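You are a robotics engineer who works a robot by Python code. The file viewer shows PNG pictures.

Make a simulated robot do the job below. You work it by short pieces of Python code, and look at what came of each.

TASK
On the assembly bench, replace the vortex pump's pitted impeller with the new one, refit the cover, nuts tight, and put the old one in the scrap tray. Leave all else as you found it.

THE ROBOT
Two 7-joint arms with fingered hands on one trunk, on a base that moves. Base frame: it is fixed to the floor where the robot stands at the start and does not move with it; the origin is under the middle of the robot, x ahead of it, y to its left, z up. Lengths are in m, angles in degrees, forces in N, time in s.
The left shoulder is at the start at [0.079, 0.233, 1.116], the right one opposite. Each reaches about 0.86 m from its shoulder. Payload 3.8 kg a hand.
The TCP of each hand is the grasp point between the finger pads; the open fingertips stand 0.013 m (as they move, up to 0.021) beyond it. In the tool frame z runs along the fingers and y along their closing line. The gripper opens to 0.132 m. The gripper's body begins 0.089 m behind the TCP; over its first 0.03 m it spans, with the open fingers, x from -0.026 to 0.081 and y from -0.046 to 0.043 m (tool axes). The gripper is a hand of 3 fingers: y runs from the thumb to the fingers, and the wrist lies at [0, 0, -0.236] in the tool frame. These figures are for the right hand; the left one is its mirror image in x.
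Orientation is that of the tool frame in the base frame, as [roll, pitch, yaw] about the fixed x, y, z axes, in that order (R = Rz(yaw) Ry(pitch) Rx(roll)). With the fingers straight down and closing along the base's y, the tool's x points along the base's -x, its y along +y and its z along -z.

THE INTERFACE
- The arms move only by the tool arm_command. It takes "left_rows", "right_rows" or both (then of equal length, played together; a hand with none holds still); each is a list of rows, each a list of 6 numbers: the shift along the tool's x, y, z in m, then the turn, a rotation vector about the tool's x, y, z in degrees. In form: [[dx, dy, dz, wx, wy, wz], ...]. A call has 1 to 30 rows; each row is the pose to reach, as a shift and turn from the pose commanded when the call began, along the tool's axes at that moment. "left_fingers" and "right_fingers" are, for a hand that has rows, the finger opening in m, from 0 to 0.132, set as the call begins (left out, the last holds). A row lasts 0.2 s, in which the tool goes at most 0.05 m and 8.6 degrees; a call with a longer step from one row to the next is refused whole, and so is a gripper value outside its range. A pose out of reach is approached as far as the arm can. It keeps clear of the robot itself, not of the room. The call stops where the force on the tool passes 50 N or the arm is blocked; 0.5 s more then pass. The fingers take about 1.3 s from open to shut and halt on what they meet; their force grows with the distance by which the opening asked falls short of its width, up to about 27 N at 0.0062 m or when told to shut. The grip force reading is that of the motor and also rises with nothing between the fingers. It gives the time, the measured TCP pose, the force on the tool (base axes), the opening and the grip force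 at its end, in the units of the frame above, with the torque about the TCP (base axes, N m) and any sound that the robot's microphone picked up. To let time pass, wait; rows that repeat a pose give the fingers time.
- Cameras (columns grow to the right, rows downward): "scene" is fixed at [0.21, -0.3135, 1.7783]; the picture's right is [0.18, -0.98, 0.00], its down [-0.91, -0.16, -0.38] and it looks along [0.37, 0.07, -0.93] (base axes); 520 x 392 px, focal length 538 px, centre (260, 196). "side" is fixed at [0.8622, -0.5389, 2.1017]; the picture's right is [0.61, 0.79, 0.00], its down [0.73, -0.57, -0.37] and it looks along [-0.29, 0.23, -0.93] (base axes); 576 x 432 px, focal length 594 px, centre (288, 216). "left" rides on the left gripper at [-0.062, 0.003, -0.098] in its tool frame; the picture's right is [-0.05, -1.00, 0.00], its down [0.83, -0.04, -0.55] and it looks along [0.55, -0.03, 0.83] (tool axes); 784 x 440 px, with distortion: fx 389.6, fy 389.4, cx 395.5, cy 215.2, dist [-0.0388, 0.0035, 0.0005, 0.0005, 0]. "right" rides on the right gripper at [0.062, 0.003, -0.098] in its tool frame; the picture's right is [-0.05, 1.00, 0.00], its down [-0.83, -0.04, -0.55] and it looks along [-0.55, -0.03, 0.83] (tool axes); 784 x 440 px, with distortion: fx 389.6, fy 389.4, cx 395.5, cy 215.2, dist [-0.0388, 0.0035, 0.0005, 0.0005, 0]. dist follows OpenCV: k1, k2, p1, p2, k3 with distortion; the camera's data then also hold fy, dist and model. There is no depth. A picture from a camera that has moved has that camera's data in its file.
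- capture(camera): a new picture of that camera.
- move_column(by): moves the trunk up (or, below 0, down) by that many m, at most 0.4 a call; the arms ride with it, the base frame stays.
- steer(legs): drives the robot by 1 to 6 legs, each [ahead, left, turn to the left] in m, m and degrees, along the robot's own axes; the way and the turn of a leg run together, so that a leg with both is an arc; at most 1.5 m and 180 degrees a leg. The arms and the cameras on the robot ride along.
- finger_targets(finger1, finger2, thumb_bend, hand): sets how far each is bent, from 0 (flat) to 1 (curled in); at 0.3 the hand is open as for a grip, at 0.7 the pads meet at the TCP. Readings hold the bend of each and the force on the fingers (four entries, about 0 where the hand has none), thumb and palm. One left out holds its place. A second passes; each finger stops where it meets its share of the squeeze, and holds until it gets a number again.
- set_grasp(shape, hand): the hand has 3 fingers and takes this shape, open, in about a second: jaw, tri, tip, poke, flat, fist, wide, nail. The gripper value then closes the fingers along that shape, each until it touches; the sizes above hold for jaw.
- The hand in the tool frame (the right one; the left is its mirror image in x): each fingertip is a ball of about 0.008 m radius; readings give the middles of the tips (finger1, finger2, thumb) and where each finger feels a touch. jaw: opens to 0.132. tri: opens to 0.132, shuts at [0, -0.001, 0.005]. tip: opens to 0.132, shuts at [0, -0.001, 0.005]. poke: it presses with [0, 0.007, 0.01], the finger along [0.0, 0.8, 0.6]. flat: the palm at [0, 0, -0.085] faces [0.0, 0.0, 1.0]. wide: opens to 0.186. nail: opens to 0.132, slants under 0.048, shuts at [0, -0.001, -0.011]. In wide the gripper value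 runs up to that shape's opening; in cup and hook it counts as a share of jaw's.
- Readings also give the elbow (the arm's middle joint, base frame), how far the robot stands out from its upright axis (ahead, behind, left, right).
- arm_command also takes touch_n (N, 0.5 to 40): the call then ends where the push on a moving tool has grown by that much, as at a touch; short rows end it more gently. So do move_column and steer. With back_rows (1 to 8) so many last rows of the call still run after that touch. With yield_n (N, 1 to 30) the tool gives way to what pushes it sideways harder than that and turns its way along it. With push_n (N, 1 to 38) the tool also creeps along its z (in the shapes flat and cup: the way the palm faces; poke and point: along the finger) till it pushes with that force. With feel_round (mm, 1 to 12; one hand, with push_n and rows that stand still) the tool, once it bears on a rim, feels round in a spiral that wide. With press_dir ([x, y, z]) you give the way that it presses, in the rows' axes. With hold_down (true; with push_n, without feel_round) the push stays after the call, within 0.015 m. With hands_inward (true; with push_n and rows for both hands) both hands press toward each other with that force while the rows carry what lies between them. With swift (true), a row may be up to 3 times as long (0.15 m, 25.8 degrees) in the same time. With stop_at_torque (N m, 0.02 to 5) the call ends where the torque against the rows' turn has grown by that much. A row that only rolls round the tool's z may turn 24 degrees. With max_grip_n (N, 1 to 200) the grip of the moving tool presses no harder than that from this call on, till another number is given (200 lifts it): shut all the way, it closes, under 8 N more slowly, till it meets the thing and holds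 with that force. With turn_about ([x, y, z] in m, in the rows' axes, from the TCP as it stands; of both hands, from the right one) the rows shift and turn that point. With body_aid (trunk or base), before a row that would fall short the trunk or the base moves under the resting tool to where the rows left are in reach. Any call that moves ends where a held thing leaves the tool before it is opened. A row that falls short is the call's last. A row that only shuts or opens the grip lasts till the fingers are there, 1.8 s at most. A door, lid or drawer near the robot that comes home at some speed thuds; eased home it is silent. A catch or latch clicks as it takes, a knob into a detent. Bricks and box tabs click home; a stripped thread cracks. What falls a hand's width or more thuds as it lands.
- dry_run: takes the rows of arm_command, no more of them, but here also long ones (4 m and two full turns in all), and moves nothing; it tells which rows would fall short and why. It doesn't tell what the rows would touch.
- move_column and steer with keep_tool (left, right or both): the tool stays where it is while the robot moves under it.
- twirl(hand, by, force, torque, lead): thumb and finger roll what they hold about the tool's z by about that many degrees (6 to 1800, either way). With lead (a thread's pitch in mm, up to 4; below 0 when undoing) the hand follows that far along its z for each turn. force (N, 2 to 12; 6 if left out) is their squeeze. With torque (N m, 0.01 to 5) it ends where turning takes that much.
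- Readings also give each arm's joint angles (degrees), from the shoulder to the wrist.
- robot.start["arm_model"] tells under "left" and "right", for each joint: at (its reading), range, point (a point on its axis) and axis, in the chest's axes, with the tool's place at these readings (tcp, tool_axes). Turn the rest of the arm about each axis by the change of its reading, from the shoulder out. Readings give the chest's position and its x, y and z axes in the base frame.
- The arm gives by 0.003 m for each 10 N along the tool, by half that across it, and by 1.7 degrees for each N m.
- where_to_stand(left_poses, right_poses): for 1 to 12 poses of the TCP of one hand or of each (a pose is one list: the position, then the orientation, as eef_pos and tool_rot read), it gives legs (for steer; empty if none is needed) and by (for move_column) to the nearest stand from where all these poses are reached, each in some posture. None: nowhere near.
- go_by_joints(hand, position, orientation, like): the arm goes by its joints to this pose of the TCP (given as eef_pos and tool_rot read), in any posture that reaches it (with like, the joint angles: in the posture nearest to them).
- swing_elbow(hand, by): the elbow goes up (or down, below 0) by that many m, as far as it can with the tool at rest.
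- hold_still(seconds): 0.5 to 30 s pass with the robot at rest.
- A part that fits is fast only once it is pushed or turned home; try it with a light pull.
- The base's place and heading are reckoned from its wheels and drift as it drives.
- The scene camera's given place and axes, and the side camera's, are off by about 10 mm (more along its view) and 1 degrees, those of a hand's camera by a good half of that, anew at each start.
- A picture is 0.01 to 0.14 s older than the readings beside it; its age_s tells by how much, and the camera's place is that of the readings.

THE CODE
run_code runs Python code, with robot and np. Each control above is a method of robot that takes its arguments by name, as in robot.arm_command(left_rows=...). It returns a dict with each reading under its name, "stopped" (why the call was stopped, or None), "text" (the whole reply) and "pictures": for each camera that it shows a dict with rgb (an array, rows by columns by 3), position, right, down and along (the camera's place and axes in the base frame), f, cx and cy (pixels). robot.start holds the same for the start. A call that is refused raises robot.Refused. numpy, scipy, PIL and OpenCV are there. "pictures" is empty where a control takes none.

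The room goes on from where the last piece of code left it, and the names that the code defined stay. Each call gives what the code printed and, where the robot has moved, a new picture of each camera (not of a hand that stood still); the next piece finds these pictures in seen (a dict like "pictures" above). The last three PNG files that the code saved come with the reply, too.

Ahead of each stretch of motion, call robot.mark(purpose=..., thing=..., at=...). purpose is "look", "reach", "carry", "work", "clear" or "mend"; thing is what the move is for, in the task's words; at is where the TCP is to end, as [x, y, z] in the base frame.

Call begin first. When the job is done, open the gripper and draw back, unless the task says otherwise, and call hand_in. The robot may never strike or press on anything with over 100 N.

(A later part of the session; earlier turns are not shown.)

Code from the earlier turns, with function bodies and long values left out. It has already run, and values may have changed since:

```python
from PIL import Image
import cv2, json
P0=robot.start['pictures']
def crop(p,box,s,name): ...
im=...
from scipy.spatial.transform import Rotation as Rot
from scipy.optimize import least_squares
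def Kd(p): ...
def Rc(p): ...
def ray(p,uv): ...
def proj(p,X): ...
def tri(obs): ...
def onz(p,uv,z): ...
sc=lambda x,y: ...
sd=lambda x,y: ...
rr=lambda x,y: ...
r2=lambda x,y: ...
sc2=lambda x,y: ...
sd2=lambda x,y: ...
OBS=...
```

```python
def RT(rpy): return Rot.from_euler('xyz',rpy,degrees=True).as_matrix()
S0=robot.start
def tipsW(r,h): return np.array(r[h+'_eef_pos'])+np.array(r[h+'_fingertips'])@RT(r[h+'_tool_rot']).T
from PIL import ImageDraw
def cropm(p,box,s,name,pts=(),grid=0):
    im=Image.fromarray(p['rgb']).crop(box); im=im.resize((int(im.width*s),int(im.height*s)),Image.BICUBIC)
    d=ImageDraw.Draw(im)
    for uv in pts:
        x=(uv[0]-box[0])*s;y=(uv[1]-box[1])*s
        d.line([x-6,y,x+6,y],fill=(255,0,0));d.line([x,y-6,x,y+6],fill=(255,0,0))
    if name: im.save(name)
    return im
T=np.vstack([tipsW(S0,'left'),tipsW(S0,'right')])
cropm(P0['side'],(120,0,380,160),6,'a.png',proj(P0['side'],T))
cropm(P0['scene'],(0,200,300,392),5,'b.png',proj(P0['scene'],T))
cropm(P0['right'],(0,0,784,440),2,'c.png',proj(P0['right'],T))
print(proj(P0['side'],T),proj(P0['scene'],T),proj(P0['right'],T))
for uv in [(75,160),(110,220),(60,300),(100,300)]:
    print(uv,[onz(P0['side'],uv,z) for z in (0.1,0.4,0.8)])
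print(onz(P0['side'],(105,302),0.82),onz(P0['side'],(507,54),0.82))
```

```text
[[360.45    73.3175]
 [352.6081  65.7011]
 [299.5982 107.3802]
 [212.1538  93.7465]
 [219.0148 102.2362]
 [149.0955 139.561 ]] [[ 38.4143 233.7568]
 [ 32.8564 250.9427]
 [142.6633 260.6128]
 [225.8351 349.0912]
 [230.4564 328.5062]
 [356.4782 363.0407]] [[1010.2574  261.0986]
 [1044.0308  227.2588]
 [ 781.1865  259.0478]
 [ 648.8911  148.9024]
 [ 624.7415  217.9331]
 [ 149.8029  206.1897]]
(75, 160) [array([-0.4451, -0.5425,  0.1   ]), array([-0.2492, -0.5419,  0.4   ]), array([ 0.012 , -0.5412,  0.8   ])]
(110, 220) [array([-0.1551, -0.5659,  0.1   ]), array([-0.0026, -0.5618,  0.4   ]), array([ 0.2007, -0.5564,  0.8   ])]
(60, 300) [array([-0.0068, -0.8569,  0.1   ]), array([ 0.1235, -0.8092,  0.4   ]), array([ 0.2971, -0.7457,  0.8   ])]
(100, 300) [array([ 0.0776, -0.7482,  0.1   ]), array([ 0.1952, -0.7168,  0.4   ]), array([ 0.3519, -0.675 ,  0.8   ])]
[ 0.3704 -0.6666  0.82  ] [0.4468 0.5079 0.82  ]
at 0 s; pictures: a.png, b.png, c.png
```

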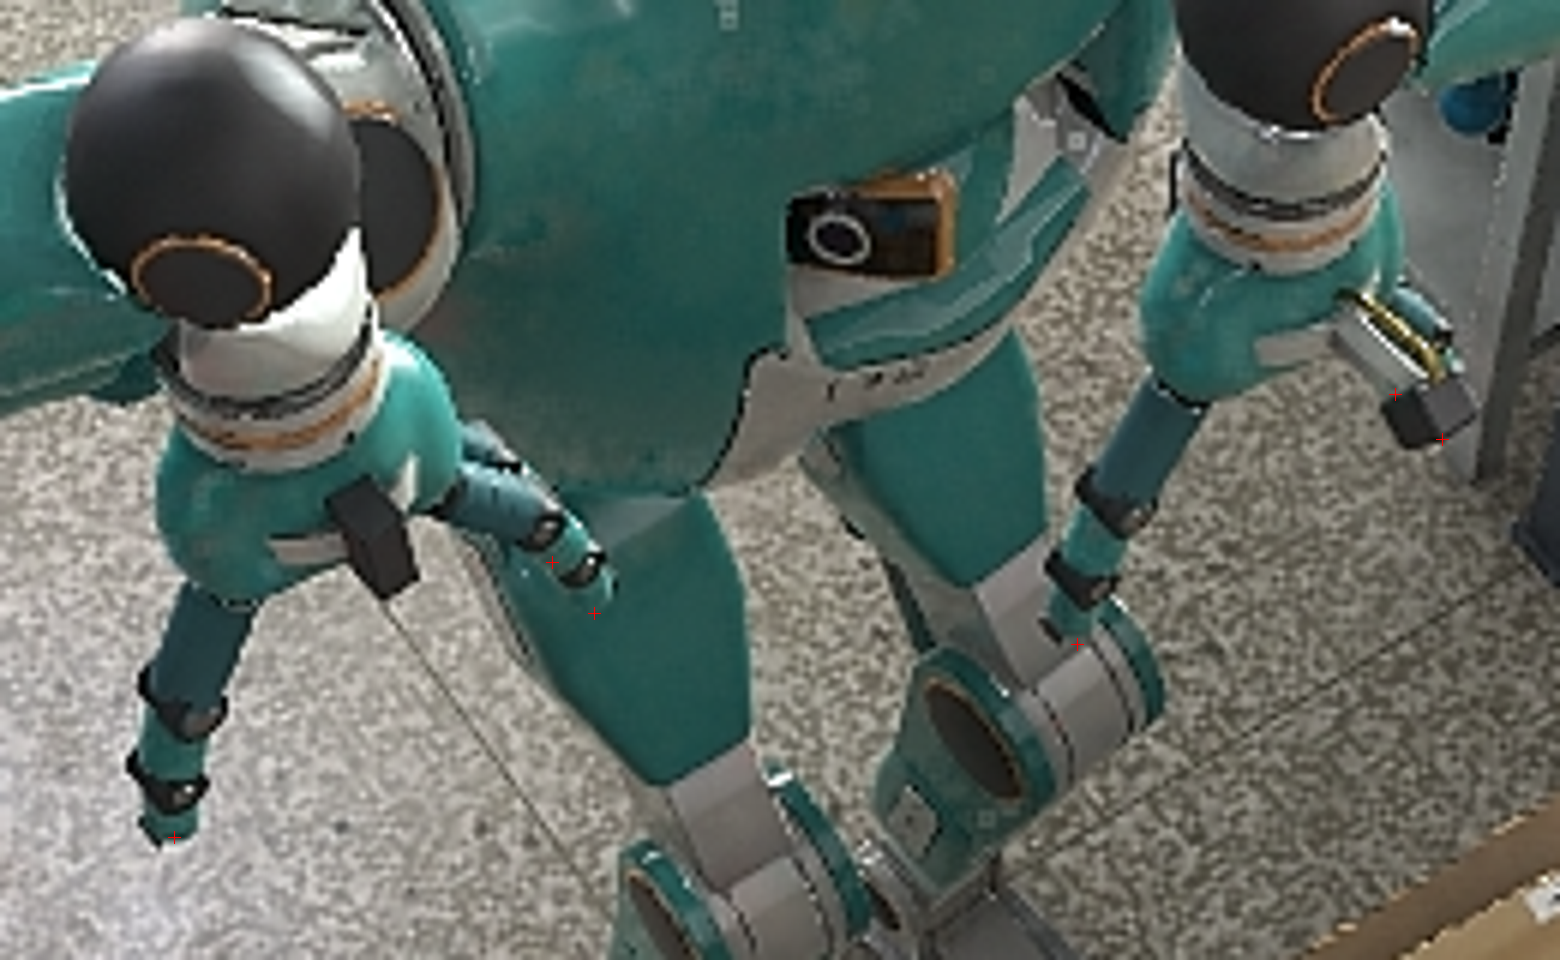

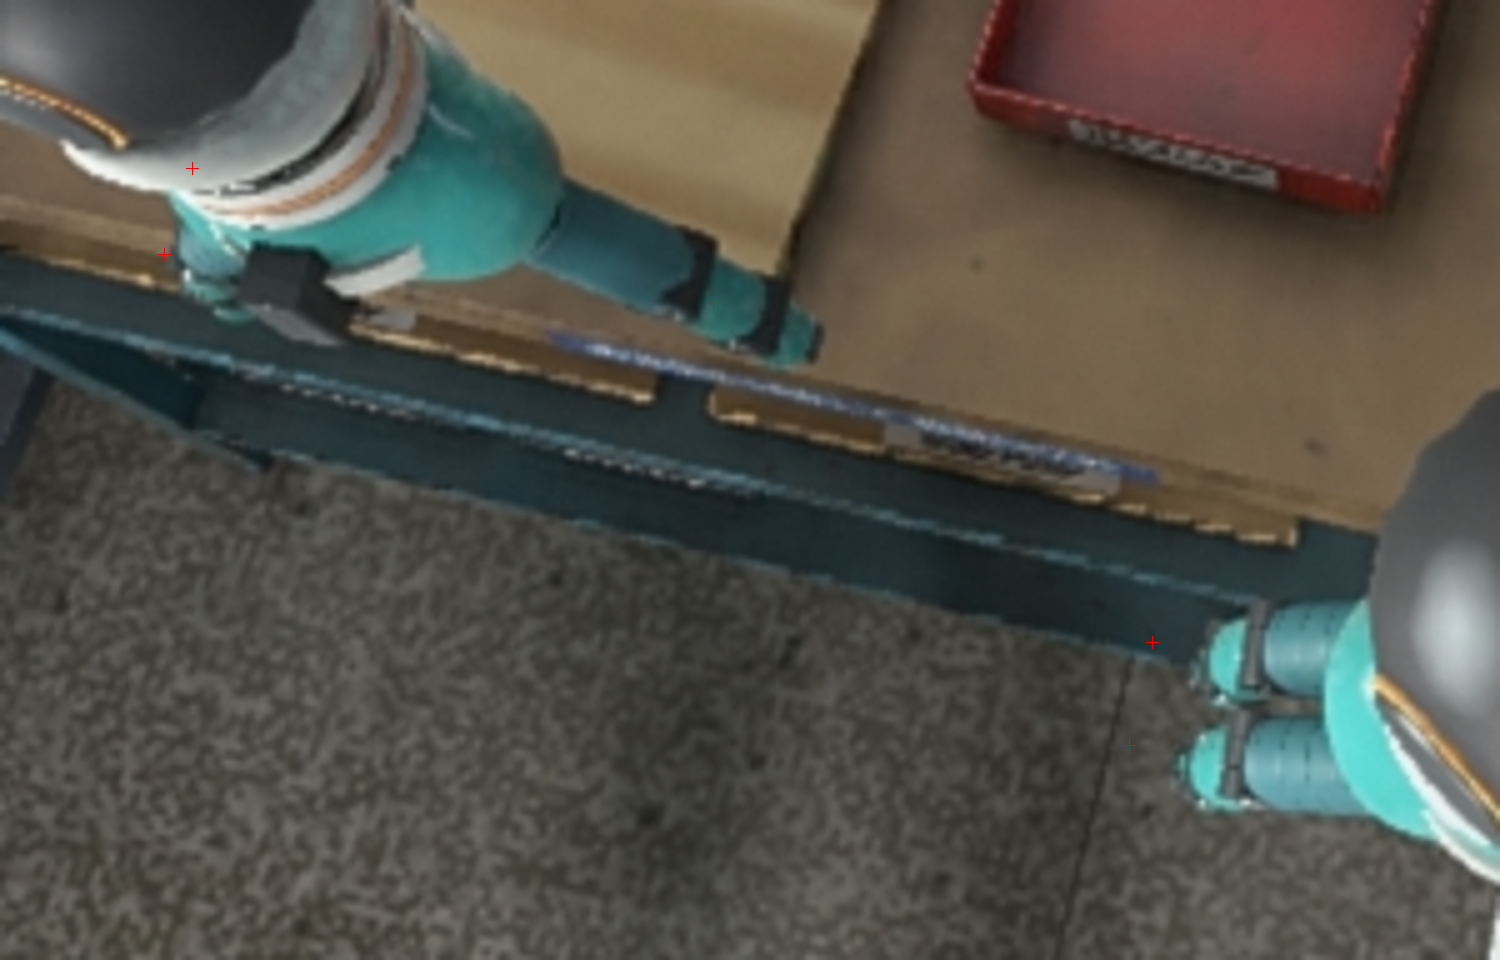

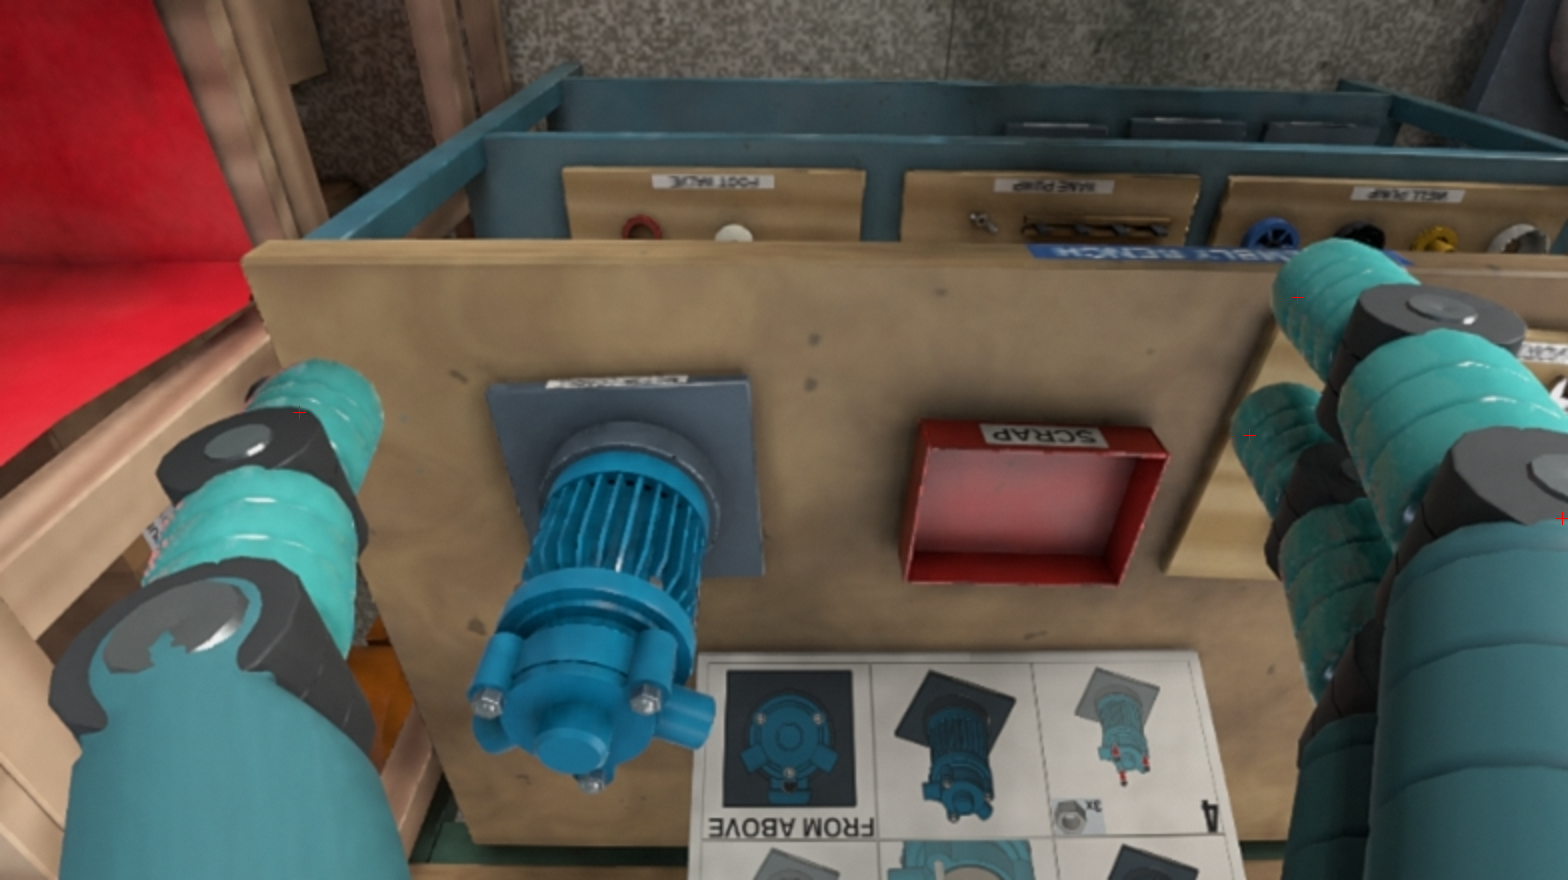

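```python
# bundle adjustment framework
CAL={c:np.zeros(6) for c in ('scene','side','left','right')}
def cal(p,c,x=None):
    x=CAL[c] if x is None else x
    R=Rc(p); q=dict(p); q['position']=np.array(p['position'])+R@x[:3]
    R2=R@Rot.from_rotvec(x[3:]).as_matrix(); q['right'],q['down'],q['along']=R2.T
    return q
def pj(p,x,X):
    R=p.setdefault('_R',Rc(p)); Xc=(np.atleast_2d(X)-p['position'])@R
    Xc=(Xc-x[:3])@Rot.from_rotvec(x[3:]).as_matrix()
    a=Xc[:,0]/Xc[:,2];b=Xc[:,1]/Xc[:,2]; k=p.get('dist',np.zeros(5)); r=a*a+b*b
    m=1+k[0]*r+k[1]*r*r
    u=a*m+2*k[2]*a*b+k[3]*(r+2*a*a); v=b*m+k[2]*(r+2*b*b)+2*k[3]*a*b
    return np.c_[p['f']*u+p['cx'],p.get('fy',p['f'])*v+p['cy']]
SIG={'scene':[.008,.008,.015]+[np.radians(1)]*3,'side':[.008,.008,.015]+[np.radians(1)]*3,'left':[.004,.004,.005]+[np.radians(.5)]*3,'right':[.004,.004,.005]+[np.radians(.5)]*3}
def BA(obs,fixed,extra=None,verbose=True):
    names=sorted({o[2] for o in obs}); cams=list(CAL)
    X0=[tri([(cal(o[1],o[0]),o[3]) for o in obs if o[2]==n])[0] for n in names]
    def res(z):
        C={c:z[6*i:6*i+6] for i,c in enumerate(cams)}; X=dict(zip(names,z[24:].reshape(-1,3)))
        r=[C[c]/SIG[c] for c in cams]
        r+=[(pj(p,C[c],X[n])[0]-uv)/s for c,p,n,uv,s in obs]
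        r+=[(pj(p,C[c],W)[0]-uv)/s for c,p,W,uv,s in fixed]
        if extra: r.append(extra(X))
        return np.concatenate(r)
    s=least_squares(res,np.r_[np.concatenate([CAL[c] for c in cams]),np.ravel(X0)],x_scale=0.01,loss='soft_l1')
    for i,c in enumerate(cams): CAL[c]=s.x[6*i:6*i+6]
    X=dict(zip(names,s.x[24:].reshape(-1,3)))
    if verbose:
        for c in cams: print(c,CAL[c][:3]*1000,np.degrees(CAL[c][3:]))
        for n in names: print(n,X[n],[round(float(np.linalg.norm(pj(p,CAL[c],X[n])[0]-uv)),1) for c,p,m,uv,_ in obs if m==n])
        print([np.round(pj(p,CAL[c],W)[0]-uv,1) for c,p,W,uv,_ in fixed])
    return X
obs=[(c,P0[c],k,np.array(uv),0.7) for k,o in OBS.items() for c,uv in o.items()]
fixed=[('side',P0['side'],T[5],(148,137),1.5),('side',P0['side'],T[4],(219.2,98),1.5),('side',P0['side'],T[2],(298.7,103.3),1.5),
('scene',P0['scene'],T[2],(159,269),1.5),('scene',P0['scene'],T[4],(245.6,333.6),1.5),('scene',P0['scene'],T[3],(242.4,353.6),1.5),
('right',P0['right'],T[5],(162,205),4),('right',P0['right'],T[3],(662,145),4),('right',P0['right'],T[4],(637,212),4)]
X=BA(obs,fixed,extra=lambda X:np.array([X['A'][2]-X['B'][2],X['A'][2]-X['C'][2],X['bd_fr'][2]-X['bd_fl'][2],X['tr_nl'][2]-X['tr_fl'][2],X['tr_nr'][2]-X['tr_fr'][2]])/0.001)
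sdc=cal(P0['side'],'side')
print('open end',onz(sdc,sd2(622,240),X['ring'][2]))
for uv in [(105,302),(507,54)]: print(onz(sdc,uv,X['bd_fr'][2]-0.01))
```

```text
scene [-1.6261 -6.1106 -1.5157] [ 0.0266 -1.2767  1.0968]
side [-3.7759 -3.4818 -6.1173] [-0.5823  0.2037  0.3884]
left [ 0. -0.  0.] [ 0. -0. -0.]
right [-4.0077  0.8707  0.1024] [-0.0666  0.0534  0.0482]
A [ 0.5964 -0.4598  1.0104] [0.2, 0.1, 0.2]
B [ 0.5305 -0.4211  1.0103] [0.3, 0.3, 0.1]
C [ 0.5292 -0.4972  1.0104] [0.4, 0.2, 0.2]
bd_fl [0.6966 0.2254 0.8124] [0.0, 0.0]
bd_fr [ 0.6587 -0.0708  0.8124] [0.4, 0.2, 0.2]
boss [ 0.5534 -0.4597  1.0196] [0.4, 0.4, 0.1]
imp [0.6021 0.0249 0.8316] [0.1, 0.1]
pl_fl [ 0.6386 -0.3782  0.8155] [0.2, 0.1, 0.1]
pl_nl [ 0.4708 -0.3754  0.8166] [0.2, 0.0, 0.2]
pl_nr [ 0.468  -0.544   0.8159] [0.2, 0.2, 0.1]
ring [0.6524 0.1488 0.8213] [0.0, 0.0]
tr_fl [ 0.6447 -0.117   0.8353] [0.4, 0.7, 0.2]
tr_fr [ 0.6335 -0.2745  0.8353] [0.3, 0.3, 0.5]
tr_nl [ 0.5275 -0.1065  0.8354] [0.8, 0.4, 0.5]
tr_nr [ 0.5127 -0.2638  0.8356] [1.5, 0.7, 0.3]
[array([ 1. , -0.4]), array([-0.9,  0.8]), array([-0.1,  0.1]), array([-1. , -1.9]), array([1. , 0.4]), array([-0.,  1.]), array([-0.3, -1.9]), array([0.2, 0.3]), array([-0.3,  2.6])]
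open end [0.5037 0.1658 0.8213]
[ 0.3693 -0.6746  0.8024]
[0.4579 0.5137 0.8024]
at 0 s; pictures: none, as the robot has not moved
```

```python
AM=S0['arm_model']
def FK(h,q,chest):
    m=AM[h]; R=np.eye(3); t=np.zeros(3); el=None
    for i in range(7):
        a=np.array(m['axis'][i]);a=a/np.linalg.norm(a); p=np.array(m['point'][i])
        if i==3: el=R@p+t
        Ri=Rot.from_rotvec(a*np.radians(q[i]-m['at'][i])).as_matrix()
        t=R@(p-Ri@p)+t; R=R@Ri
    cp,cR=chest
    return cp+cR@(R@np.array(m['tcp'])+t), cR@R@np.array(m['tool_axes']).T, cp+cR@el
def chest_of(r): return np.array(r['chest position']),np.array(r['chest axes']).T
ch0=chest_of(S0)
for h in ('left','right'): print(FK(h,S0[h+'_joint angles'],ch0))
def Rd(th):  # fingers down, tool x at heading th
    return RT([180,0,th])
def IK(h,p,R,chest,q0):
    rg=np.array(AM[h]['range']); q0=np.clip(q0,rg[:,0]+.1,rg[:,1]-.1)
    def f(q):
        a,b,_=FK(h,q,chest)
        return np.r_[(a-p)*1000,np.degrees(Rot.from_matrix(b@R.T).as_rotvec())*3,(q-q0)*0.01]
    s=least_squares(f,q0,bounds=(rg[:,0],rg[:,1])); return np.round(s.x,0),round(float(np.linalg.norm(s.fun[:6])),1)
for sh in [(0,0,0),(0.08,-0.25,0.0),(0.08,-0.25,0.08)]:
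    ch=(ch0[0]+sh,ch0[1]); print('shift',sh)
    q=np.array(S0['left_joint angles'])
    for nm,p,th in [('span ring fwd',(0.565,0.159,0.82),-6.5),('span open fwd',(0.59,0.156,0.82),173.5),('A',(0.596,-0.37,1.01),270),('B',(0.53,-0.33,1.01),270),('C',(0.44,-0.497,1.01),0),('C2',(0.45,-0.455,1.01),330)]:
        for q7 in (-150,150):
            q1=q.copy();q1[6]=q7
            print('L',nm,*IK('left',np.array(p),Rd(th),ch,q1))
    q=np.array(S0['right_joint angles'])
    for nm,p,th in [('span',(0.565,0.159,0.82),173.5),('imp',(0.60,0.025,0.83),180),('A',(0.596,-0.46,1.01),180),('C',(0.53,-0.497,1.01),180),('A',(0.596,-0.46,1.01),90)]:
        print('R',nm,*IK('right',np.array(p),Rd(th),ch,q))
```

```text
(array([ 0.3668, -0.0504,  1.0864]), array([[-1.    , -0.0004, -0.0005],
       [-0.0004,  1.    ,  0.0001],
       [ 0.0005,  0.0002, -1.    ]]), array([0.378 , 0.2358, 1.2369]))
(array([ 0.2817, -0.3361,  1.1451]), array([[-1.    ,  0.0002,  0.0012],
       [ 0.0002,  1.    , -0.0005],
       [-0.0012, -0.0006, -1.    ]]), array([ 0.104 , -0.5286,  1.2371]))
shift (0, 0, 0)
L span ring fwd [ 145.   43. -147.  110. -103.   25. -172.] 69.3
L span ring fwd [101.  54. -77.  86. -90.  82. 137.] 0.0
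L span open fwd [103.  51. -78.  78. -90.  82. -47.] 0.0
L span open fwd [102.  50. -78.  78. -90.  82. -47.] 0.0
L A [ 147.  -10. -147.   25. -164.  -55. -141.] 120.8
L A [138. -14. -89.  11. -66.  67.  55.] 108.6
L B [ 154.  -10. -147.   32. -164.  -64. -137.] 81.0
L B [141. -15. -89.  11. -63.  80.  56.] 65.3
L C [ 142.  -21.  -74.   30.  -90.   62. -172.] 133.3
L C [147. -23. -90.  18. -58.  61. 161.] 121.2
L C2 [ 148.  -10.  -93.   56.  -90.   50. -172.] 153.1
L C2 [146. -23. -90.  14. -58.  68. 127.] 100.7
R span [ 116.  -10.  -65.   11. -101.   85.  141.] 3.1
R imp [ 101.   17.  -54.   51. -112.   97.  141.] 0.0
R A [  98.   68.  -38.   53. -107.  114.   94.] 0.0
R C [ 85.  81. -30.  70. -98. 115.  98.] 0.0
R A [-50. 147.  66.  40. -57.  90. 172.] 15.4
shift (0.08, -0.25, 0.0)
L span ring fwd [ 136.   81. -147.  125. -133.   49. -172.] 105.4
L span ring fwd [ 93.  91. -82. 100. -83.  72. 113.] 0.0
L span open fwd [ 95.  87. -83.  94. -83.  73. -69.] 0.0
L span open fwd [ 89.  87. -76.  94. -85.  75. -69.] 0.0
L A [ 165.   14. -147.   73. -164.  -56. -154.] 61.9
L A [129.  16. -70.  55. -81. 100.  68.] 0.0
L B [ 170.   16. -147.   84. -164.  -57. -154.] 55.6
L B [124.  27. -66.  83. -80. 101.  85.] 0.0
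L C [ 129.   -1.  -58.   65.  -90.  103. -172.] 15.0
L C [152.   2. -93.  58. -49.  83. 172.] 0.0
L C2 [ 129.   13.  -65.   93.  -90.   94. -172.] 75.5
L C2 [134.   8. -70.  70. -76.  96. 153.] 0.0
R span [-66. 147.  87. 124. -87.  17. 172.] 435.2
R imp [122. -19. -84.  11. -81.  76. 145.] 31.2
R A [-50. 147.  90.  87. -69.  90. 137.] 7.1
R C [ -8. 147.  36. 104. -45.  71. 127.] 0.0
R A [-11. 147.  23.  93. -17.  57. 172.] 92.0
shift (0.08, -0.25, 0.08)
L span ring fwd [ 123.   79. -147.  115. -142.   32. -172.] 81.2
L span ring fwd [ 85.  85. -84.  96. -88.  63. 114.] 0.0
L span open fwd [ 86.  82. -84.  90. -87.  64. -69.] 0.0
L span open fwd [ 84.  81. -80.  90. -88.  66. -69.] 0.0
L A [ 160.   11. -147.   79. -164.  -43. -157.] 58.7
L A [122.  16. -74.  61. -84.  93.  70.] 0.0
L B [ 170.   11. -147.   96. -164.  -38. -155.] 42.5
L B [118.  27. -72.  87. -84.  93.  86.] 0.0
L C [ 124.   -1.  -68.   68.  -90.   94. -172.] 10.6
L C [ 150.   -1. -103.   63.  -45.   70.  172.] 0.0
L C2 [ 133.   13.  -82.   97.  -90.   76. -172.] 67.6
L C2 [127.   7. -74.  75. -81.  90. 155.] 0.0
R span [113. -23. -90.  22. -87.  52. 166.] 95.9
R imp [113. -21. -87.  11. -85.  68. 145.] 37.9
R A [ 85.  57. -36. 100. -98. 114. 146.] 0.0
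R C [ 76.  66. -28. 115. -91. 114. 151.] 0.0
R A [-21. 147.  25.  97. -18.  45. 172.] 87.5
at 0 s; pictures: none, as the robot has not moved
```

```python
def pose(p,th): return [*map(float,p),180,0,((th+180)%360)-180]
def hp(n,th,L=0.09): return np.array(n)+L*np.array([np.cos(np.radians(th)),np.sin(np.radians(th)),0])
poses=[pose((0.565,0.159,0.815),173.5),pose((0.565,0.159,0.9),173.5),pose((0.60,0.025,0.83),180),pose((0.596,-0.46,1.05),180),pose((0.53,-0.497,1.05),180),pose((0.552,-0.46,1.07),180),
 pose(hp(X['A'],270),270),pose(hp(X['A'],320),320),pose(hp(X['C'],180),180),pose(hp(X['C'],250),250),pose(hp(X['B'],140),140),pose(hp(X['B'],200),200)]
r=robot.where_to_stand(right_poses=poses); print(r['text'])
for sh in [(0,0,0),(0.07,0,0),(0.1,0,0),(0.07,0,0.05),(0.1,0.0,0.08),(0.1,-0.03,0.08)]:
    ch=(ch0[0]+sh,ch0[1]); print('shift',sh)
    for ps in poses+[pose(hp(X['A'],95),95),pose(hp(X['A'],70),70)]:
        print('  ',np.round(ps[:3],2),ps[5],*IK('right',np.array(ps[:3]),Rd(ps[5]),ch,np.array([90,55,-40,80,-95,105,110 if ps[5]>0 or ps[5]==-180 else 0.])))
```

```text
legs: [[0.075, -0.075, 0.0], [0.0, 0.0, 30.0]]
by: 0.0
shift (0, 0, 0)
   [0.56 0.16 0.82] 173.5 [116. -10. -68.  11. -99.  84. 141.] 3.4
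   [0.56 0.16 0.9 ] 173.5 [ 124.   -8.  -61.   11. -101.   93.  141.] 1.8
   [0.6  0.02 0.83] -180 [ 101.   17.  -54.   51. -113.   97.  141.] 0.0
   [ 0.6  -0.46  1.05] -180 [ 108.   69.  -48.   47. -103.  115.   92.] 0.0
   [ 0.53 -0.5   1.05] -180 [ 98.  84. -45.  66. -92. 115.  97.] 0.0
   [ 0.55 -0.46  1.07] -180 [108.  80. -54.  63. -90. 115. 100.] 0.0
   [ 0.6  -0.55  1.01] -90 [ 111.   65.  -52.   19. -110.  106.  -22.] 0.0
   [ 0.67 -0.52  1.01] -40 [118.  57. -83.  11. -85.  95. -70.] 25.4
   [ 0.44 -0.5   1.01] -180 [ 79. 106. -43.  93. -74. 100. 104.] 0.0
   [ 0.5  -0.58  1.01] -110 [ 84.  89. -36.  61. -94. 110.  14.] 0.0
   [ 0.46 -0.36  1.01] 140 [ 84.  88. -34. 103. -79. 110. 170.] 0.0
   [ 0.45 -0.45  1.01] -160 [ 81. 102. -41.  98. -75. 102.  93.] 0.0
   [ 0.59 -0.37  1.01] 95 [115.  56. -66.  30. -92. 115. 172.] 44.7
   [ 0.63 -0.38  1.01] 70 [ 120.   43.   -2.    2. -164.  110.  172.] 45.9
shift (0.07, 0, 0)
   [0.56 0.16 0.82] 173.5 [ 102.    2.  -56.   55. -116.   97.  166.] 0.0
   [0.56 0.16 0.9 ] 173.5 [ 110.    4.  -53.   57. -110.  104.  168.] 0.0
   [0.6  0.02 0.83] -180 [  94.   23.  -53.   76. -113.  103.  156.] 0.0
   [ 0.6  -0.46  1.05] -180 [ 97.  84. -44.  73. -89. 115. 105.] 0.0
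   [ 0.53 -0.5   1.05] -180 [ 82.  97. -33.  84. -82. 113. 104.] 0.0
   [ 0.55 -0.46  1.07] -180 [ 97.  92. -45.  83. -81. 115. 109.] 0.0
   [ 0.6  -0.55  1.01] -90 [ 88.  84. -37.  60. -97. 112.  -3.] 0.0
   [ 0.67 -0.52  1.01] -40 [ 104.   70.  -48.   38. -105.  110.  -59.] 0.0
   [ 0.44 -0.5   1.01] -180 [ 89. 121. -59. 107. -67.  92. 103.] 0.0
   [ 0.5  -0.58  1.01] -110 [ 79. 108. -48.  80. -75.  99.  18.] 0.0
   [ 0.46 -0.36  1.01] 140 [ 85. 104. -41. 118. -68.  99. 172.] 0.0
   [ 0.45 -0.45  1.01] -160 [ 27.  93.  25. 109. -79. 115.  99.] 0.0
   [ 0.59 -0.37  1.01] 95 [ 156.   73. -147.   75.  -39.   81.  172.] 42.6
   [ 0.63 -0.38  1.01] 70 [ 122.   45. -147.    2.  -21.  115.  172.] 74.2
shift (0.1, 0, 0)
   [0.56 0.16 0.82] 173.5 [ 129.    8. -106.   65.  -64.   66.  172.] 0.0
   [0.56 0.16 0.9 ] 173.5 [134.  13. -98.  66. -63.  75. 172.] 0.0
   [0.6  0.02 0.83] -180 [  92.   24.  -53.   85. -112.  105.  162.] 0.0
   [ 0.6  -0.46  1.05] -180 [ 91.  89. -39.  81. -85. 115. 108.] 0.0
   [ 0.53 -0.5   1.05] -180 [ 83. 106. -39.  91. -74. 107. 104.] 0.0
   [ 0.55 -0.46  1.07] -180 [ 88.  97. -36.  90. -78. 115. 111.] 0.0
   [ 0.6  -0.55  1.01] -90 [ 82.  91. -35.  69. -91. 110.   1.] 0.0
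   [ 0.67 -0.52  1.01] -40 [  96.   77.  -43.   53. -101.  112.  -52.] 0.0
   [ 0.44 -0.5   1.01] -180 [ 93. 127. -64. 112. -66.  91. 102.] 0.0
   [ 0.5  -0.58  1.01] -110 [ 27.  95.  23.  83. -90. 115.  21.] 0.0
   [ 0.46 -0.36  1.01] 140 [ 86. 111. -43. 124. -65.  95. 172.] 0.0
   [ 0.45 -0.45  1.01] -160 [ 11.  93.  41. 113. -76. 115. 100.] 0.0
   [ 0.59 -0.37  1.01] 95 [ 159.   78. -147.   81.  -42.   82.  172.] 52.2
   [ 0.63 -0.38  1.01] 70 [ 126.   49. -147.   13.  -21.  115.  172.] 92.1
shift (0.07, 0, 0.05)
   [0.56 0.16 0.82] 173.5 [  98.   -0.  -58.   52. -119.   93.  164.] 0.0
   [0.56 0.16 0.9 ] 173.5 [ 105.    3.  -55.   57. -114.  100.  167.] 0.0
   [0.6  0.02 0.83] -180 [  90.   21.  -55.   74. -117.   98.  155.] 0.0
   [ 0.6  -0.46  1.05] -180 [ 85.  83. -35.  78. -92. 112. 106.] 0.0
   [ 0.53 -0.5   1.05] -180 [ 76. 100. -38.  89. -79. 102. 104.] 0.0
   [ 0.55 -0.46  1.07] -180 [ 81.  91. -32.  88. -84. 111. 110.] 0.0
   [ 0.6  -0.55  1.01] -90 [ 80.  85. -37.  64. -95. 105.  -1.] 0.0
   [ 0.67 -0.52  1.01] -40 [  96.   71.  -46.   44. -103.  105.  -56.] 0.0
   [ 0.44 -0.5   1.01] -180 [ 85. 121. -64. 110. -69.  83. 103.] 0.0
   [ 0.5  -0.58  1.01] -110 [ 75. 110. -54.  83. -73.  89.  18.] 0.0
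   [ 0.46 -0.36  1.01] 140 [ 79. 105. -44. 122. -73.  91. 172.] 0.0
   [ 0.45 -0.45  1.01] -160 [ 81. 118. -56. 116. -69.  83.  92.] 0.0
   [ 0.59 -0.37  1.01] 95 [ 151.   74. -147.   78.  -39.   74.  172.] 42.9
   [ 0.63 -0.38  1.01] 70 [ 114.   43.   -0.    2. -164.  115.  172.] 77.8
shift (0.1, 0.0, 0.08)
   [0.56 0.16 0.82] 173.5 [ 119.    4. -106.   59.  -72.   63.  172.] 0.0
   [0.56 0.16 0.9 ] 173.5 [ 130.    9. -105.   65.  -63.   66.  172.] 0.0
   [0.6  0.02 0.83] -180 [  85.   22.  -56.   81. -120.   98.  158.] 0.0
   [ 0.6  -0.46  1.05] -180 [ 75.  89. -34.  88. -86. 105. 110.] 0.0
   [ 0.53 -0.5   1.05] -180 [ 77. 109. -50.  98. -73.  91. 104.] 0.0
   [ 0.55 -0.46  1.07] -180 [ 76. 101. -38.  97. -77. 100. 111.] 0.0
   [ 0.6  -0.55  1.01] -90 [ 70.  92. -37.  74. -87.  98.   3.] 0.0
   [ 0.67 -0.52  1.01] -40 [ 84.  77. -41.  60. -98. 103. -49.] 0.0
   [ 0.44 -0.5   1.01] -180 [ 86. 126. -72. 117. -70.  76. 103.] 0.0
   [ 0.5  -0.58  1.01] -110 [ 76. 115. -64.  91. -69.  80.  18.] 0.0
   [ 0.46 -0.36  1.01] 140 [ 59. 112. -31. 128. -72.  81. 172.] 0.1
   [ 0.45 -0.45  1.01] -160 [ 81. 123. -63. 122. -70.  76.  92.] 0.0
   [ 0.59 -0.37  1.01] 95 [ 150.   79. -147.   86.  -42.   70.  172.] 51.1
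   [ 0.63 -0.38  1.01] 70 [ 112.   44. -147.    2.  -16.  115.  172.] 94.7
shift (0.1, -0.03, 0.08)
   [0.56 0.16 0.82] 173.5 [  96.   -6.  -60.   48. -121.   90.  166.] 0.0
   [0.56 0.16 0.9 ] 173.5 [123.   3. -94.  56. -74.  75. 172.] 0.0
   [0.6  0.02 0.83] -180 [  87.   17.  -57.   75. -120.   97.  159.] 0.0
   [ 0.6  -0.46  1.05] -180 [ 76.  87. -33.  92. -87. 106. 115.] 0.0
   [ 0.53 -0.5   1.05] -180 [ 77. 108. -47. 102. -73.  92. 110.] 0.0
   [ 0.55 -0.46  1.07] -180 [ 76.  98. -36. 101. -78. 102. 117.] 0.0
   [ 0.6  -0.55  1.01] -90 [ 70.  92. -36.  80. -87.  97.   9.] 0.0
   [ 0.67 -0.52  1.01] -40 [ 83.  77. -40.  66. -97. 103. -43.] 0.0
   [ 0.44 -0.5   1.01] -180 [ 86. 125. -69. 121. -71.  76. 109.] 0.0
   [ 0.5  -0.58  1.01] -110 [ 77. 116. -63.  97. -70.  80.  23.] 0.0
   [ 0.46 -0.36  1.01] 140 [ 170.  105. -147.  128.  -75.   78.  172.] 11.4
   [ 0.45 -0.45  1.01] -160 [ 20.  80.  27. 123. -87. 115. 106.] 0.0
   [ 0.59 -0.37  1.01] 95 [ 150.   76. -147.   87.  -39.   68.  172.] 57.9
   [ 0.63 -0.38  1.01] 70 [ 113.   41. -147.    2.  -16.  115.  172.] 103.4
at 0 s; pictures: scene, side
```

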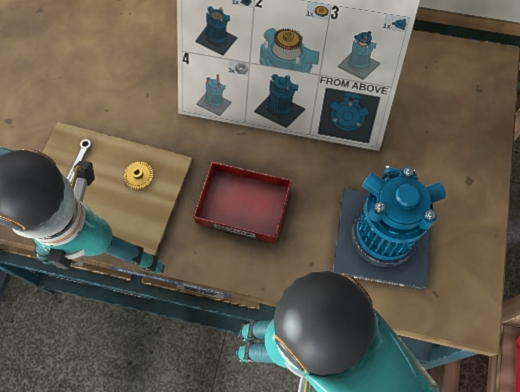

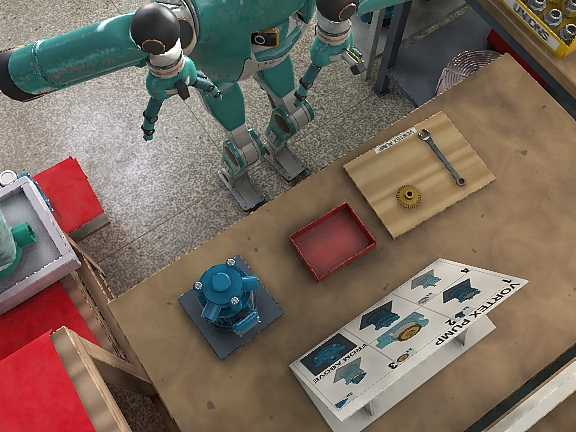

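```python
LAST=dict(S0)
def cur(h='right'): return np.array(LAST[h+'_eef_pos'],float),RT(LAST[h+'_tool_rot'])
def rel(p,R,h='right',frm=None):
    p0,R0=frm or cur(h)
    return [*map(float,R0.T@(np.array(p)-p0)),*map(float,np.degrees(Rot.from_matrix(R0.T@R).as_rotvec()))]
route=[((0.565,0.159,0.92),173.5),((0.565,0.159,0.815),173.5),((0.565,0.159,0.9),173.5),((0.50,-0.1,1.04),180),
 (hp(X['B'],170)+[0,0,.03],170),(hp(X['B'],170),170),(hp(X['B'],220),220),(hp(X['C'],200)+[0,0,.03],200),(hp(X['C'],200),200),(hp(X['C'],260),260),
 (hp(X['A'],270)+[0,0,.03],270),(hp(X['A'],270),270),(hp(X['A'],320),320),((0.596,-0.46,1.06),240),((0.596,-0.46,1.01),180),((0.53,-0.497,1.05),180),((0.552,-0.46,1.07),180),((0.58,-0.19,0.85),180),((0.6,0.025,0.83),180)]
for dx,dy,dpsi in [(0.06,0,0),(0.05,-0.02,12),(0.04,-0.04,20)]:
    Rs=RT([0,0,dpsi]); t=np.array([dx,dy,0])
    rows=[rel(Rs.T@(np.array(p)-t),Rs.T@Rd(th)) for p,th in route]
    lrow=rel((0.28,0.27,1.10),Rd(180),'left')
    r=robot.dry_run(right_rows=[[0]*6]+rows,left_rows=[lrow]*(len(rows)+1))
    print(dx,dy,dpsi,r['text'])
    ch=(Rs@ch0[0]+t,Rs@ch0[1]); q=np.array([100,10,-55,55,-110,100,150.])
    for p,th in route[1:]:
        q,e=IK('right',np.array(p),Rd(th),ch,q); print('    ',np.round(p,2),th,q,e)
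```

```text
0.06 0 0 right hand would fall short: row 2, 3, 4, 5, 6, 14, 15, 19, 20 (row 2: joint 2 at its end (1 is at the shoulder); short by 0.344 m and 3.0 degrees; another posture of the arm reaches the last pose; with body_aid the robot looks for a place from which the rows are in reach)
left fingertips at the last pose, as now bent (base frame): [[0.292, 0.345, 1.095], [0.268, 0.345, 1.095], [0.28, 0.196, 1.096]]
right fingertips at the last pose, as now bent (base frame): [[0.528, 0.099, 0.823], [0.552, 0.099, 0.823], [0.54, -0.05, 0.825]]
     [0.56 0.16 0.82] 173.5 [ 103.    1.  -57.   52. -115.   96.  164.] 0.0
     [0.56 0.16 0.9 ] 173.5 [ 110.    3.  -52.   53. -111.  103.  165.] 0.0
     [ 0.5  -0.1   1.04] 180 [109.  52. -47. 106. -77. 115. 172.] 0.0
     [ 0.44 -0.41  1.04] 170 [101. 111. -56. 114. -66. 101. 133.] 0.0
     [ 0.44 -0.41  1.01] 170 [ 98. 112. -59. 117. -68.  95. 132.] 0.0
     [ 0.46 -0.48  1.01] 220 [ 96. 113. -63. 104. -70.  96.  68.] 0.0
     [ 0.44 -0.53  1.04] 200 [ 97. 117. -62.  97. -70. 100.  78.] 0.0
     [ 0.44 -0.53  1.01] 200 [ 95. 118. -65.  99. -70.  94.  78.] 0.0
     [ 0.51 -0.59  1.01] 260 [ 97. 104. -65.  73. -78. 100.   6.] 0.0
     [ 0.6  -0.55  1.04] 270 [110.  85. -67.  53. -87. 108.  -5.] 0.0
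     [ 0.6  -0.55  1.01] 270 [105.  87. -67.  57. -85. 103.  -4.] 0.0
     [ 0.67 -0.52  1.01] 320 [113.  69. -71.  31. -91. 104. -62.] 0.0
     [ 0.6  -0.46  1.06] 240 [115.  86. -70.  70. -81. 108.  42.] 0.0
     [ 0.6  -0.46  1.01] 180 [110.  88. -73.  75. -79. 100. 104.] 0.0
     [ 0.53 -0.5   1.05] 180 [112. 100. -71.  83. -76. 105. 102.] 0.0
     [ 0.55 -0.46  1.07] 180 [116.  94. -70.  81. -77. 109. 107.] 0.0
     [ 0.58 -0.19  0.85] 180 [101.  64. -75. 100. -89.  84. 148.] 0.0
     [0.6  0.02 0.83] 180 [109.  29. -78.  74. -91.  85. 158.] 0.0
0.05 -0.02 12 right hand would fall short: row 2, 3, 4, 5, 20 (row 2: joint 2 at its end (1 is at the shoulder); short by 0.278 m and 9.0 degrees; another posture of the arm reaches the last pose; with body_aid the robot looks for a place from which the rows are in reach)
left fingertips at the last pose, as now bent (base frame): [[0.292, 0.345, 1.095], [0.268, 0.345, 1.095], [0.28, 0.196, 1.096]]
right fingertips at the last pose, as now bent (base frame): [[0.551, 0.005, 0.824], [0.575, 0.0, 0.824], [0.532, -0.144, 0.825]]
     [0.56 0.16 0.82] 173.5 [  97.   15.  -54.   64. -116.  100.  172.] 0.0
     [0.56 0.16 0.9 ] 173.5 [ 102.   14.  -45.   65. -116.  110.  172.] 0.0
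     [ 0.5  -0.1   1.04] 180 [127.  74. -75. 114. -65.  96. 172.] 0.0
     [ 0.44 -0.41  1.04] 170 [126. 128. -81. 121. -67. 105. 135.] 0.0
     [ 0.44 -0.41  1.01] 170 [124. 129. -85. 124. -70. 100. 135.] 0.0
     [ 0.46 -0.48  1.01] 220 [126. 131. -90. 111. -74. 102.  70.] 0.0
     [ 0.44 -0.53  1.04] 200 [125. 134. -85. 103. -75. 108.  80.] 0.0
     [ 0.44 -0.53  1.01] 200 [124. 135. -90. 106. -76. 103.  80.] 0.0
     [ 0.51 -0.59  1.01] 260 [124. 123. -95.  82. -78. 100.   7.] 0.0
     [ 0.6  -0.55  1.04] 270 [126. 106. -94.  66. -78. 103.  -2.] 0.0
     [ 0.6  -0.55  1.01] 270 [123. 108. -96.  69. -76.  97.  -1.] 0.0
     [ 0.67 -0.52  1.01] 320 [120.  93. -94.  52. -75.  97. -53.] 0.0
     [ 0.6  -0.46  1.06] 240 [128. 105. -90.  80. -76. 105.  45.] 0.0
     [ 0.6  -0.46  1.01] 180 [124. 107. -94.  85. -75.  97. 106.] 0.0
     [ 0.53 -0.5   1.05] 180 [127. 118. -88.  92. -76. 106. 104.] 0.0
     [ 0.55 -0.46  1.07] 180 [129. 112. -86.  90. -75. 108. 109.] 0.0
     [ 0.58 -0.19  0.85] 180 [109.  81. -91. 109. -83.  74. 153.] 0.0
     [0.6  0.02 0.83] 180 [113.  45. -90.  85. -83.  76. 165.] 0.0
0.04 -0.04 20 right hand would fall short: row 2, 3, 4, 5, 20 (row 2: joint 2 at its end (1 is at the shoulder); short by 0.237 m and 13.0 degrees; another posture of the arm reaches the last pose; with body_aid the robot looks for a place from which the rows are in reach)
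left fingertips at the last pose, as now bent (base frame): [[0.292, 0.345, 1.095], [0.268, 0.345, 1.095], [0.28, 0.196, 1.096]]
right fingertips at the last pose, as now bent (base frame): [[0.563, -0.057, 0.824], [0.585, -0.065, 0.824], [0.523, -0.201, 0.825]]
     [0.56 0.16 0.82] 173.5 [  89.   18.  -42.   69. -125.  107.  172.] 0.0
     [0.56 0.16 0.9 ] 173.5 [  96.   18.  -36.   69. -122.  115.  172.] 3.5
     [ 0.5  -0.1   1.04] 180 [142.  83. -95. 118. -61.  90. 172.] 0.0
     [ 0.44 -0.41  1.04] 170 [140. 137. -88. 124. -70. 114. 140.] 0.0
     [ 0.44 -0.41  1.01] 170 [139. 139. -93. 127. -73. 110. 138.] 0.0
     [ 0.46 -0.48  1.01] 220 [140. 142. -95. 114. -80. 113.  72.] 0.0
     [ 0.44 -0.53  1.04] 200 [132. 144. -86. 106. -79. 115.  82.] 0.0
     [ 0.44 -0.53  1.01] 200 [132. 146. -91. 109. -81. 110.  81.] 0.0
     [ 0.51 -0.59  1.01] 260 [133. 134. -97.  86. -85. 106.   9.] 0.0
     [ 0.6  -0.55  1.04] 270 [133. 118. -98.  71. -82. 106.   1.] 0.0
     [ 0.6  -0.55  1.01] 270 [ 132.  119. -102.   74.  -80.  101.    1.] 0.0
     [ 0.67 -0.52  1.01] 320 [ 127.  105. -103.   60.  -75.   97.  -50.] 0.0
     [ 0.6  -0.46  1.06] 240 [133. 116. -92.  85. -78. 108.  48.] 0.0
     [ 0.6  -0.46  1.01] 180 [128. 118. -97.  90. -77.  99. 108.] 0.0
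     [ 0.53 -0.5   1.05] 180 [130. 128. -88.  95. -78. 110. 106.] 0.0
     [ 0.55 -0.46  1.07] 180 [131. 122. -86.  94. -76. 112. 111.] 0.0
     [ 0.58 -0.19  0.85] 180 [109.  90. -94. 114. -83.  72. 156.] 0.0
     [0.6  0.02 0.83] 180 [113.  53. -92.  89. -82.  74. 169.] 0.0
at 0 s; pictures: scene, side
```

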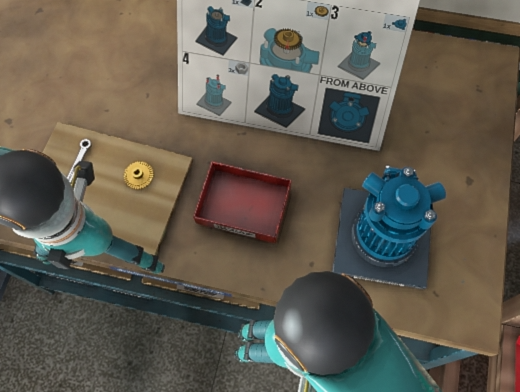

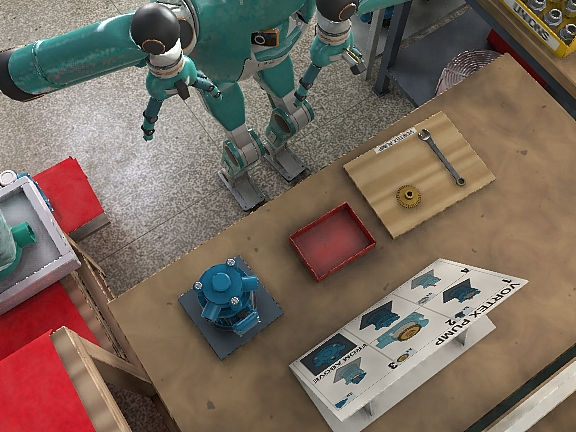

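```python
poses=[((0.565,0.159,0.815),173.5),((0.565,0.159,0.9),173.5),((0.60,0.025,0.83),180),((0.596,-0.46,1.06),180),((0.53,-0.497,1.06),180),((0.552,-0.46,1.07),180),
 (hp(X['A'],270)+[0,0,.03],270),(hp(X['A'],320),320),(hp(X['C'],200)+[0,0,.03],200),(hp(X['C'],260),260),(hp(X['B'],170),170),(hp(X['B'],220),220)]
for dx,dy,dpsi in [(0.06,0,0),(0.08,0,0),(0.05,-0.02,12),(0.06,-0.04,15),(0.04,-0.04,20),(0.05,-0.06,20)]:
    Rs=RT([0,0,dpsi]); t=np.array([dx,dy,0])
    ps=[pose(Rs.T@(np.array(p)-t),th-dpsi) for p,th in poses]
    print(dx,dy,dpsi,robot.where_to_stand(right_poses=ps)['text'].replace('\n',' '))
```

```text
0.06 0 0 legs: [[0.075, 0.0, 0.0], [0.0, 0.0, 15.0]] by: 0.0
0.08 0 0 legs: [[0.075, 0.0, 0.0], [0.0, 0.0, 15.0]] by: 0.0
0.05 -0.02 12 legs: [[0.075, -0.075, 0.0], [0.0, 0.0, 15.0]] by: 0.0
0.06 -0.04 15 legs: [[0.075, 0.0, 0.0]] by: 0.0
0.04 -0.04 20 legs: [[0.075, 0.0, 0.0]] by: 0.0
0.05 -0.06 20 legs: [[0.075, 0.0, 0.0]] by: 0.0
at 0 s; pictures: scene, side
```

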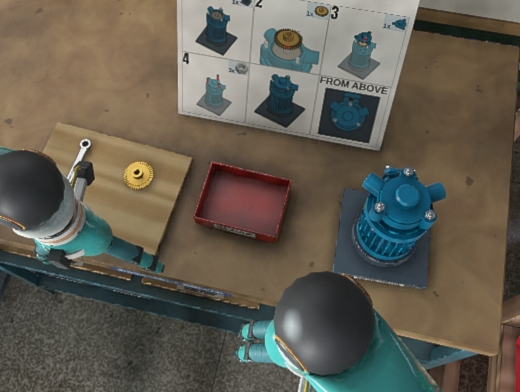

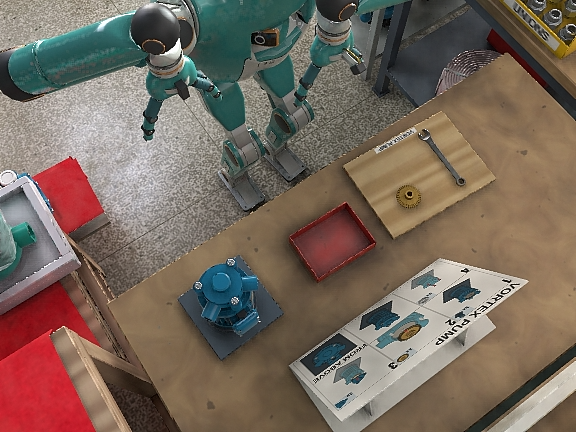

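```python
def okat(stand,p,th,h='right'):
    dx,dy,dpsi=stand; Rs=RT([0,0,dpsi]); t=np.array([dx,dy,0])
    r=robot.where_to_stand(**{h+'_poses':[pose(Rs.T@(np.array(p)-t),th-dpsi)]})
    return int(r.get('legs')==[] and abs(r.get('by') or 0)<1e-6)
for st in [(0.06,0,0),(0.1,0,0),(0.1,0.03,10),(0.06,-0.04,15),(0.1,-0.02,15)]:
    print(st,[okat(st,p,th) for p,th in poses])
lp=[((0.565,0.159,0.815),-6.5),((0.6,0.025,0.83),270),((0.552,-0.46,1.05),270),(hp(X['A'],70)+[0,0,.03],250),(hp(X['A'],110),290),(hp(X['B'],90),270),(hp(X['B'],150),330),(hp(X['C'],125),305),(hp(X['C'],165)+[0,0,.03],345)]
rp=[((0.596,-0.46,1.06),180),((0.53,-0.497,1.06),180),((0.53,-0.42,1.06),180),((0.552,-0.46,1.07),180),((0.58,-0.19,0.85),180),((0.6,0.025,0.83),180)]
for st in [(0.1,-0.2,0),(0.1,-0.25,0),(0.1,-0.2,-15),(0.12,-0.15,-15)]:
    print(st,[okat(st,p,th,'left') for p,th in lp],[okat(st,p,th) for p,th in rp])
```

```text
(0.06, 0, 0) [0, 0, 0, 0, 0, 0, 0, 0, 1, 0, 1, 1]
(0.1, 0, 0) [0, 0, 1, 0, 1, 1, 0, 0, 1, 0, 1, 1]
(0.1, 0.03, 10) [1, 1, 1, 0, 1, 1, 0, 0, 1, 0, 1, 1]
(0.06, -0.04, 15) [0, 0, 1, 1, 1, 1, 0, 0, 1, 1, 1, 1]
(0.1, -0.02, 15) [0, 0, 1, 1, 1, 1, 0, 0, 1, 1, 1, 1]
(0.1, -0.2, 0) [1, 1, 0, 0, 0, 0, 0, 0, 0] [1, 1, 1, 1, 1, 0]
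(0.1, -0.25, 0) [1, 1, 0, 0, 0, 1, 1, 0, 0] [1, 1, 1, 1, 0, 0]
(0.1, -0.2, -15) [1, 1, 0, 0, 0, 1, 1, 0, 0] [0, 1, 1, 1, 0, 0]
(0.12, -0.15, -15) [1, 1, 0, 0, 0, 1, 1, 0, 0] [0, 1, 1, 1, 1, 0]
at 0 s; pictures: scene, side
```

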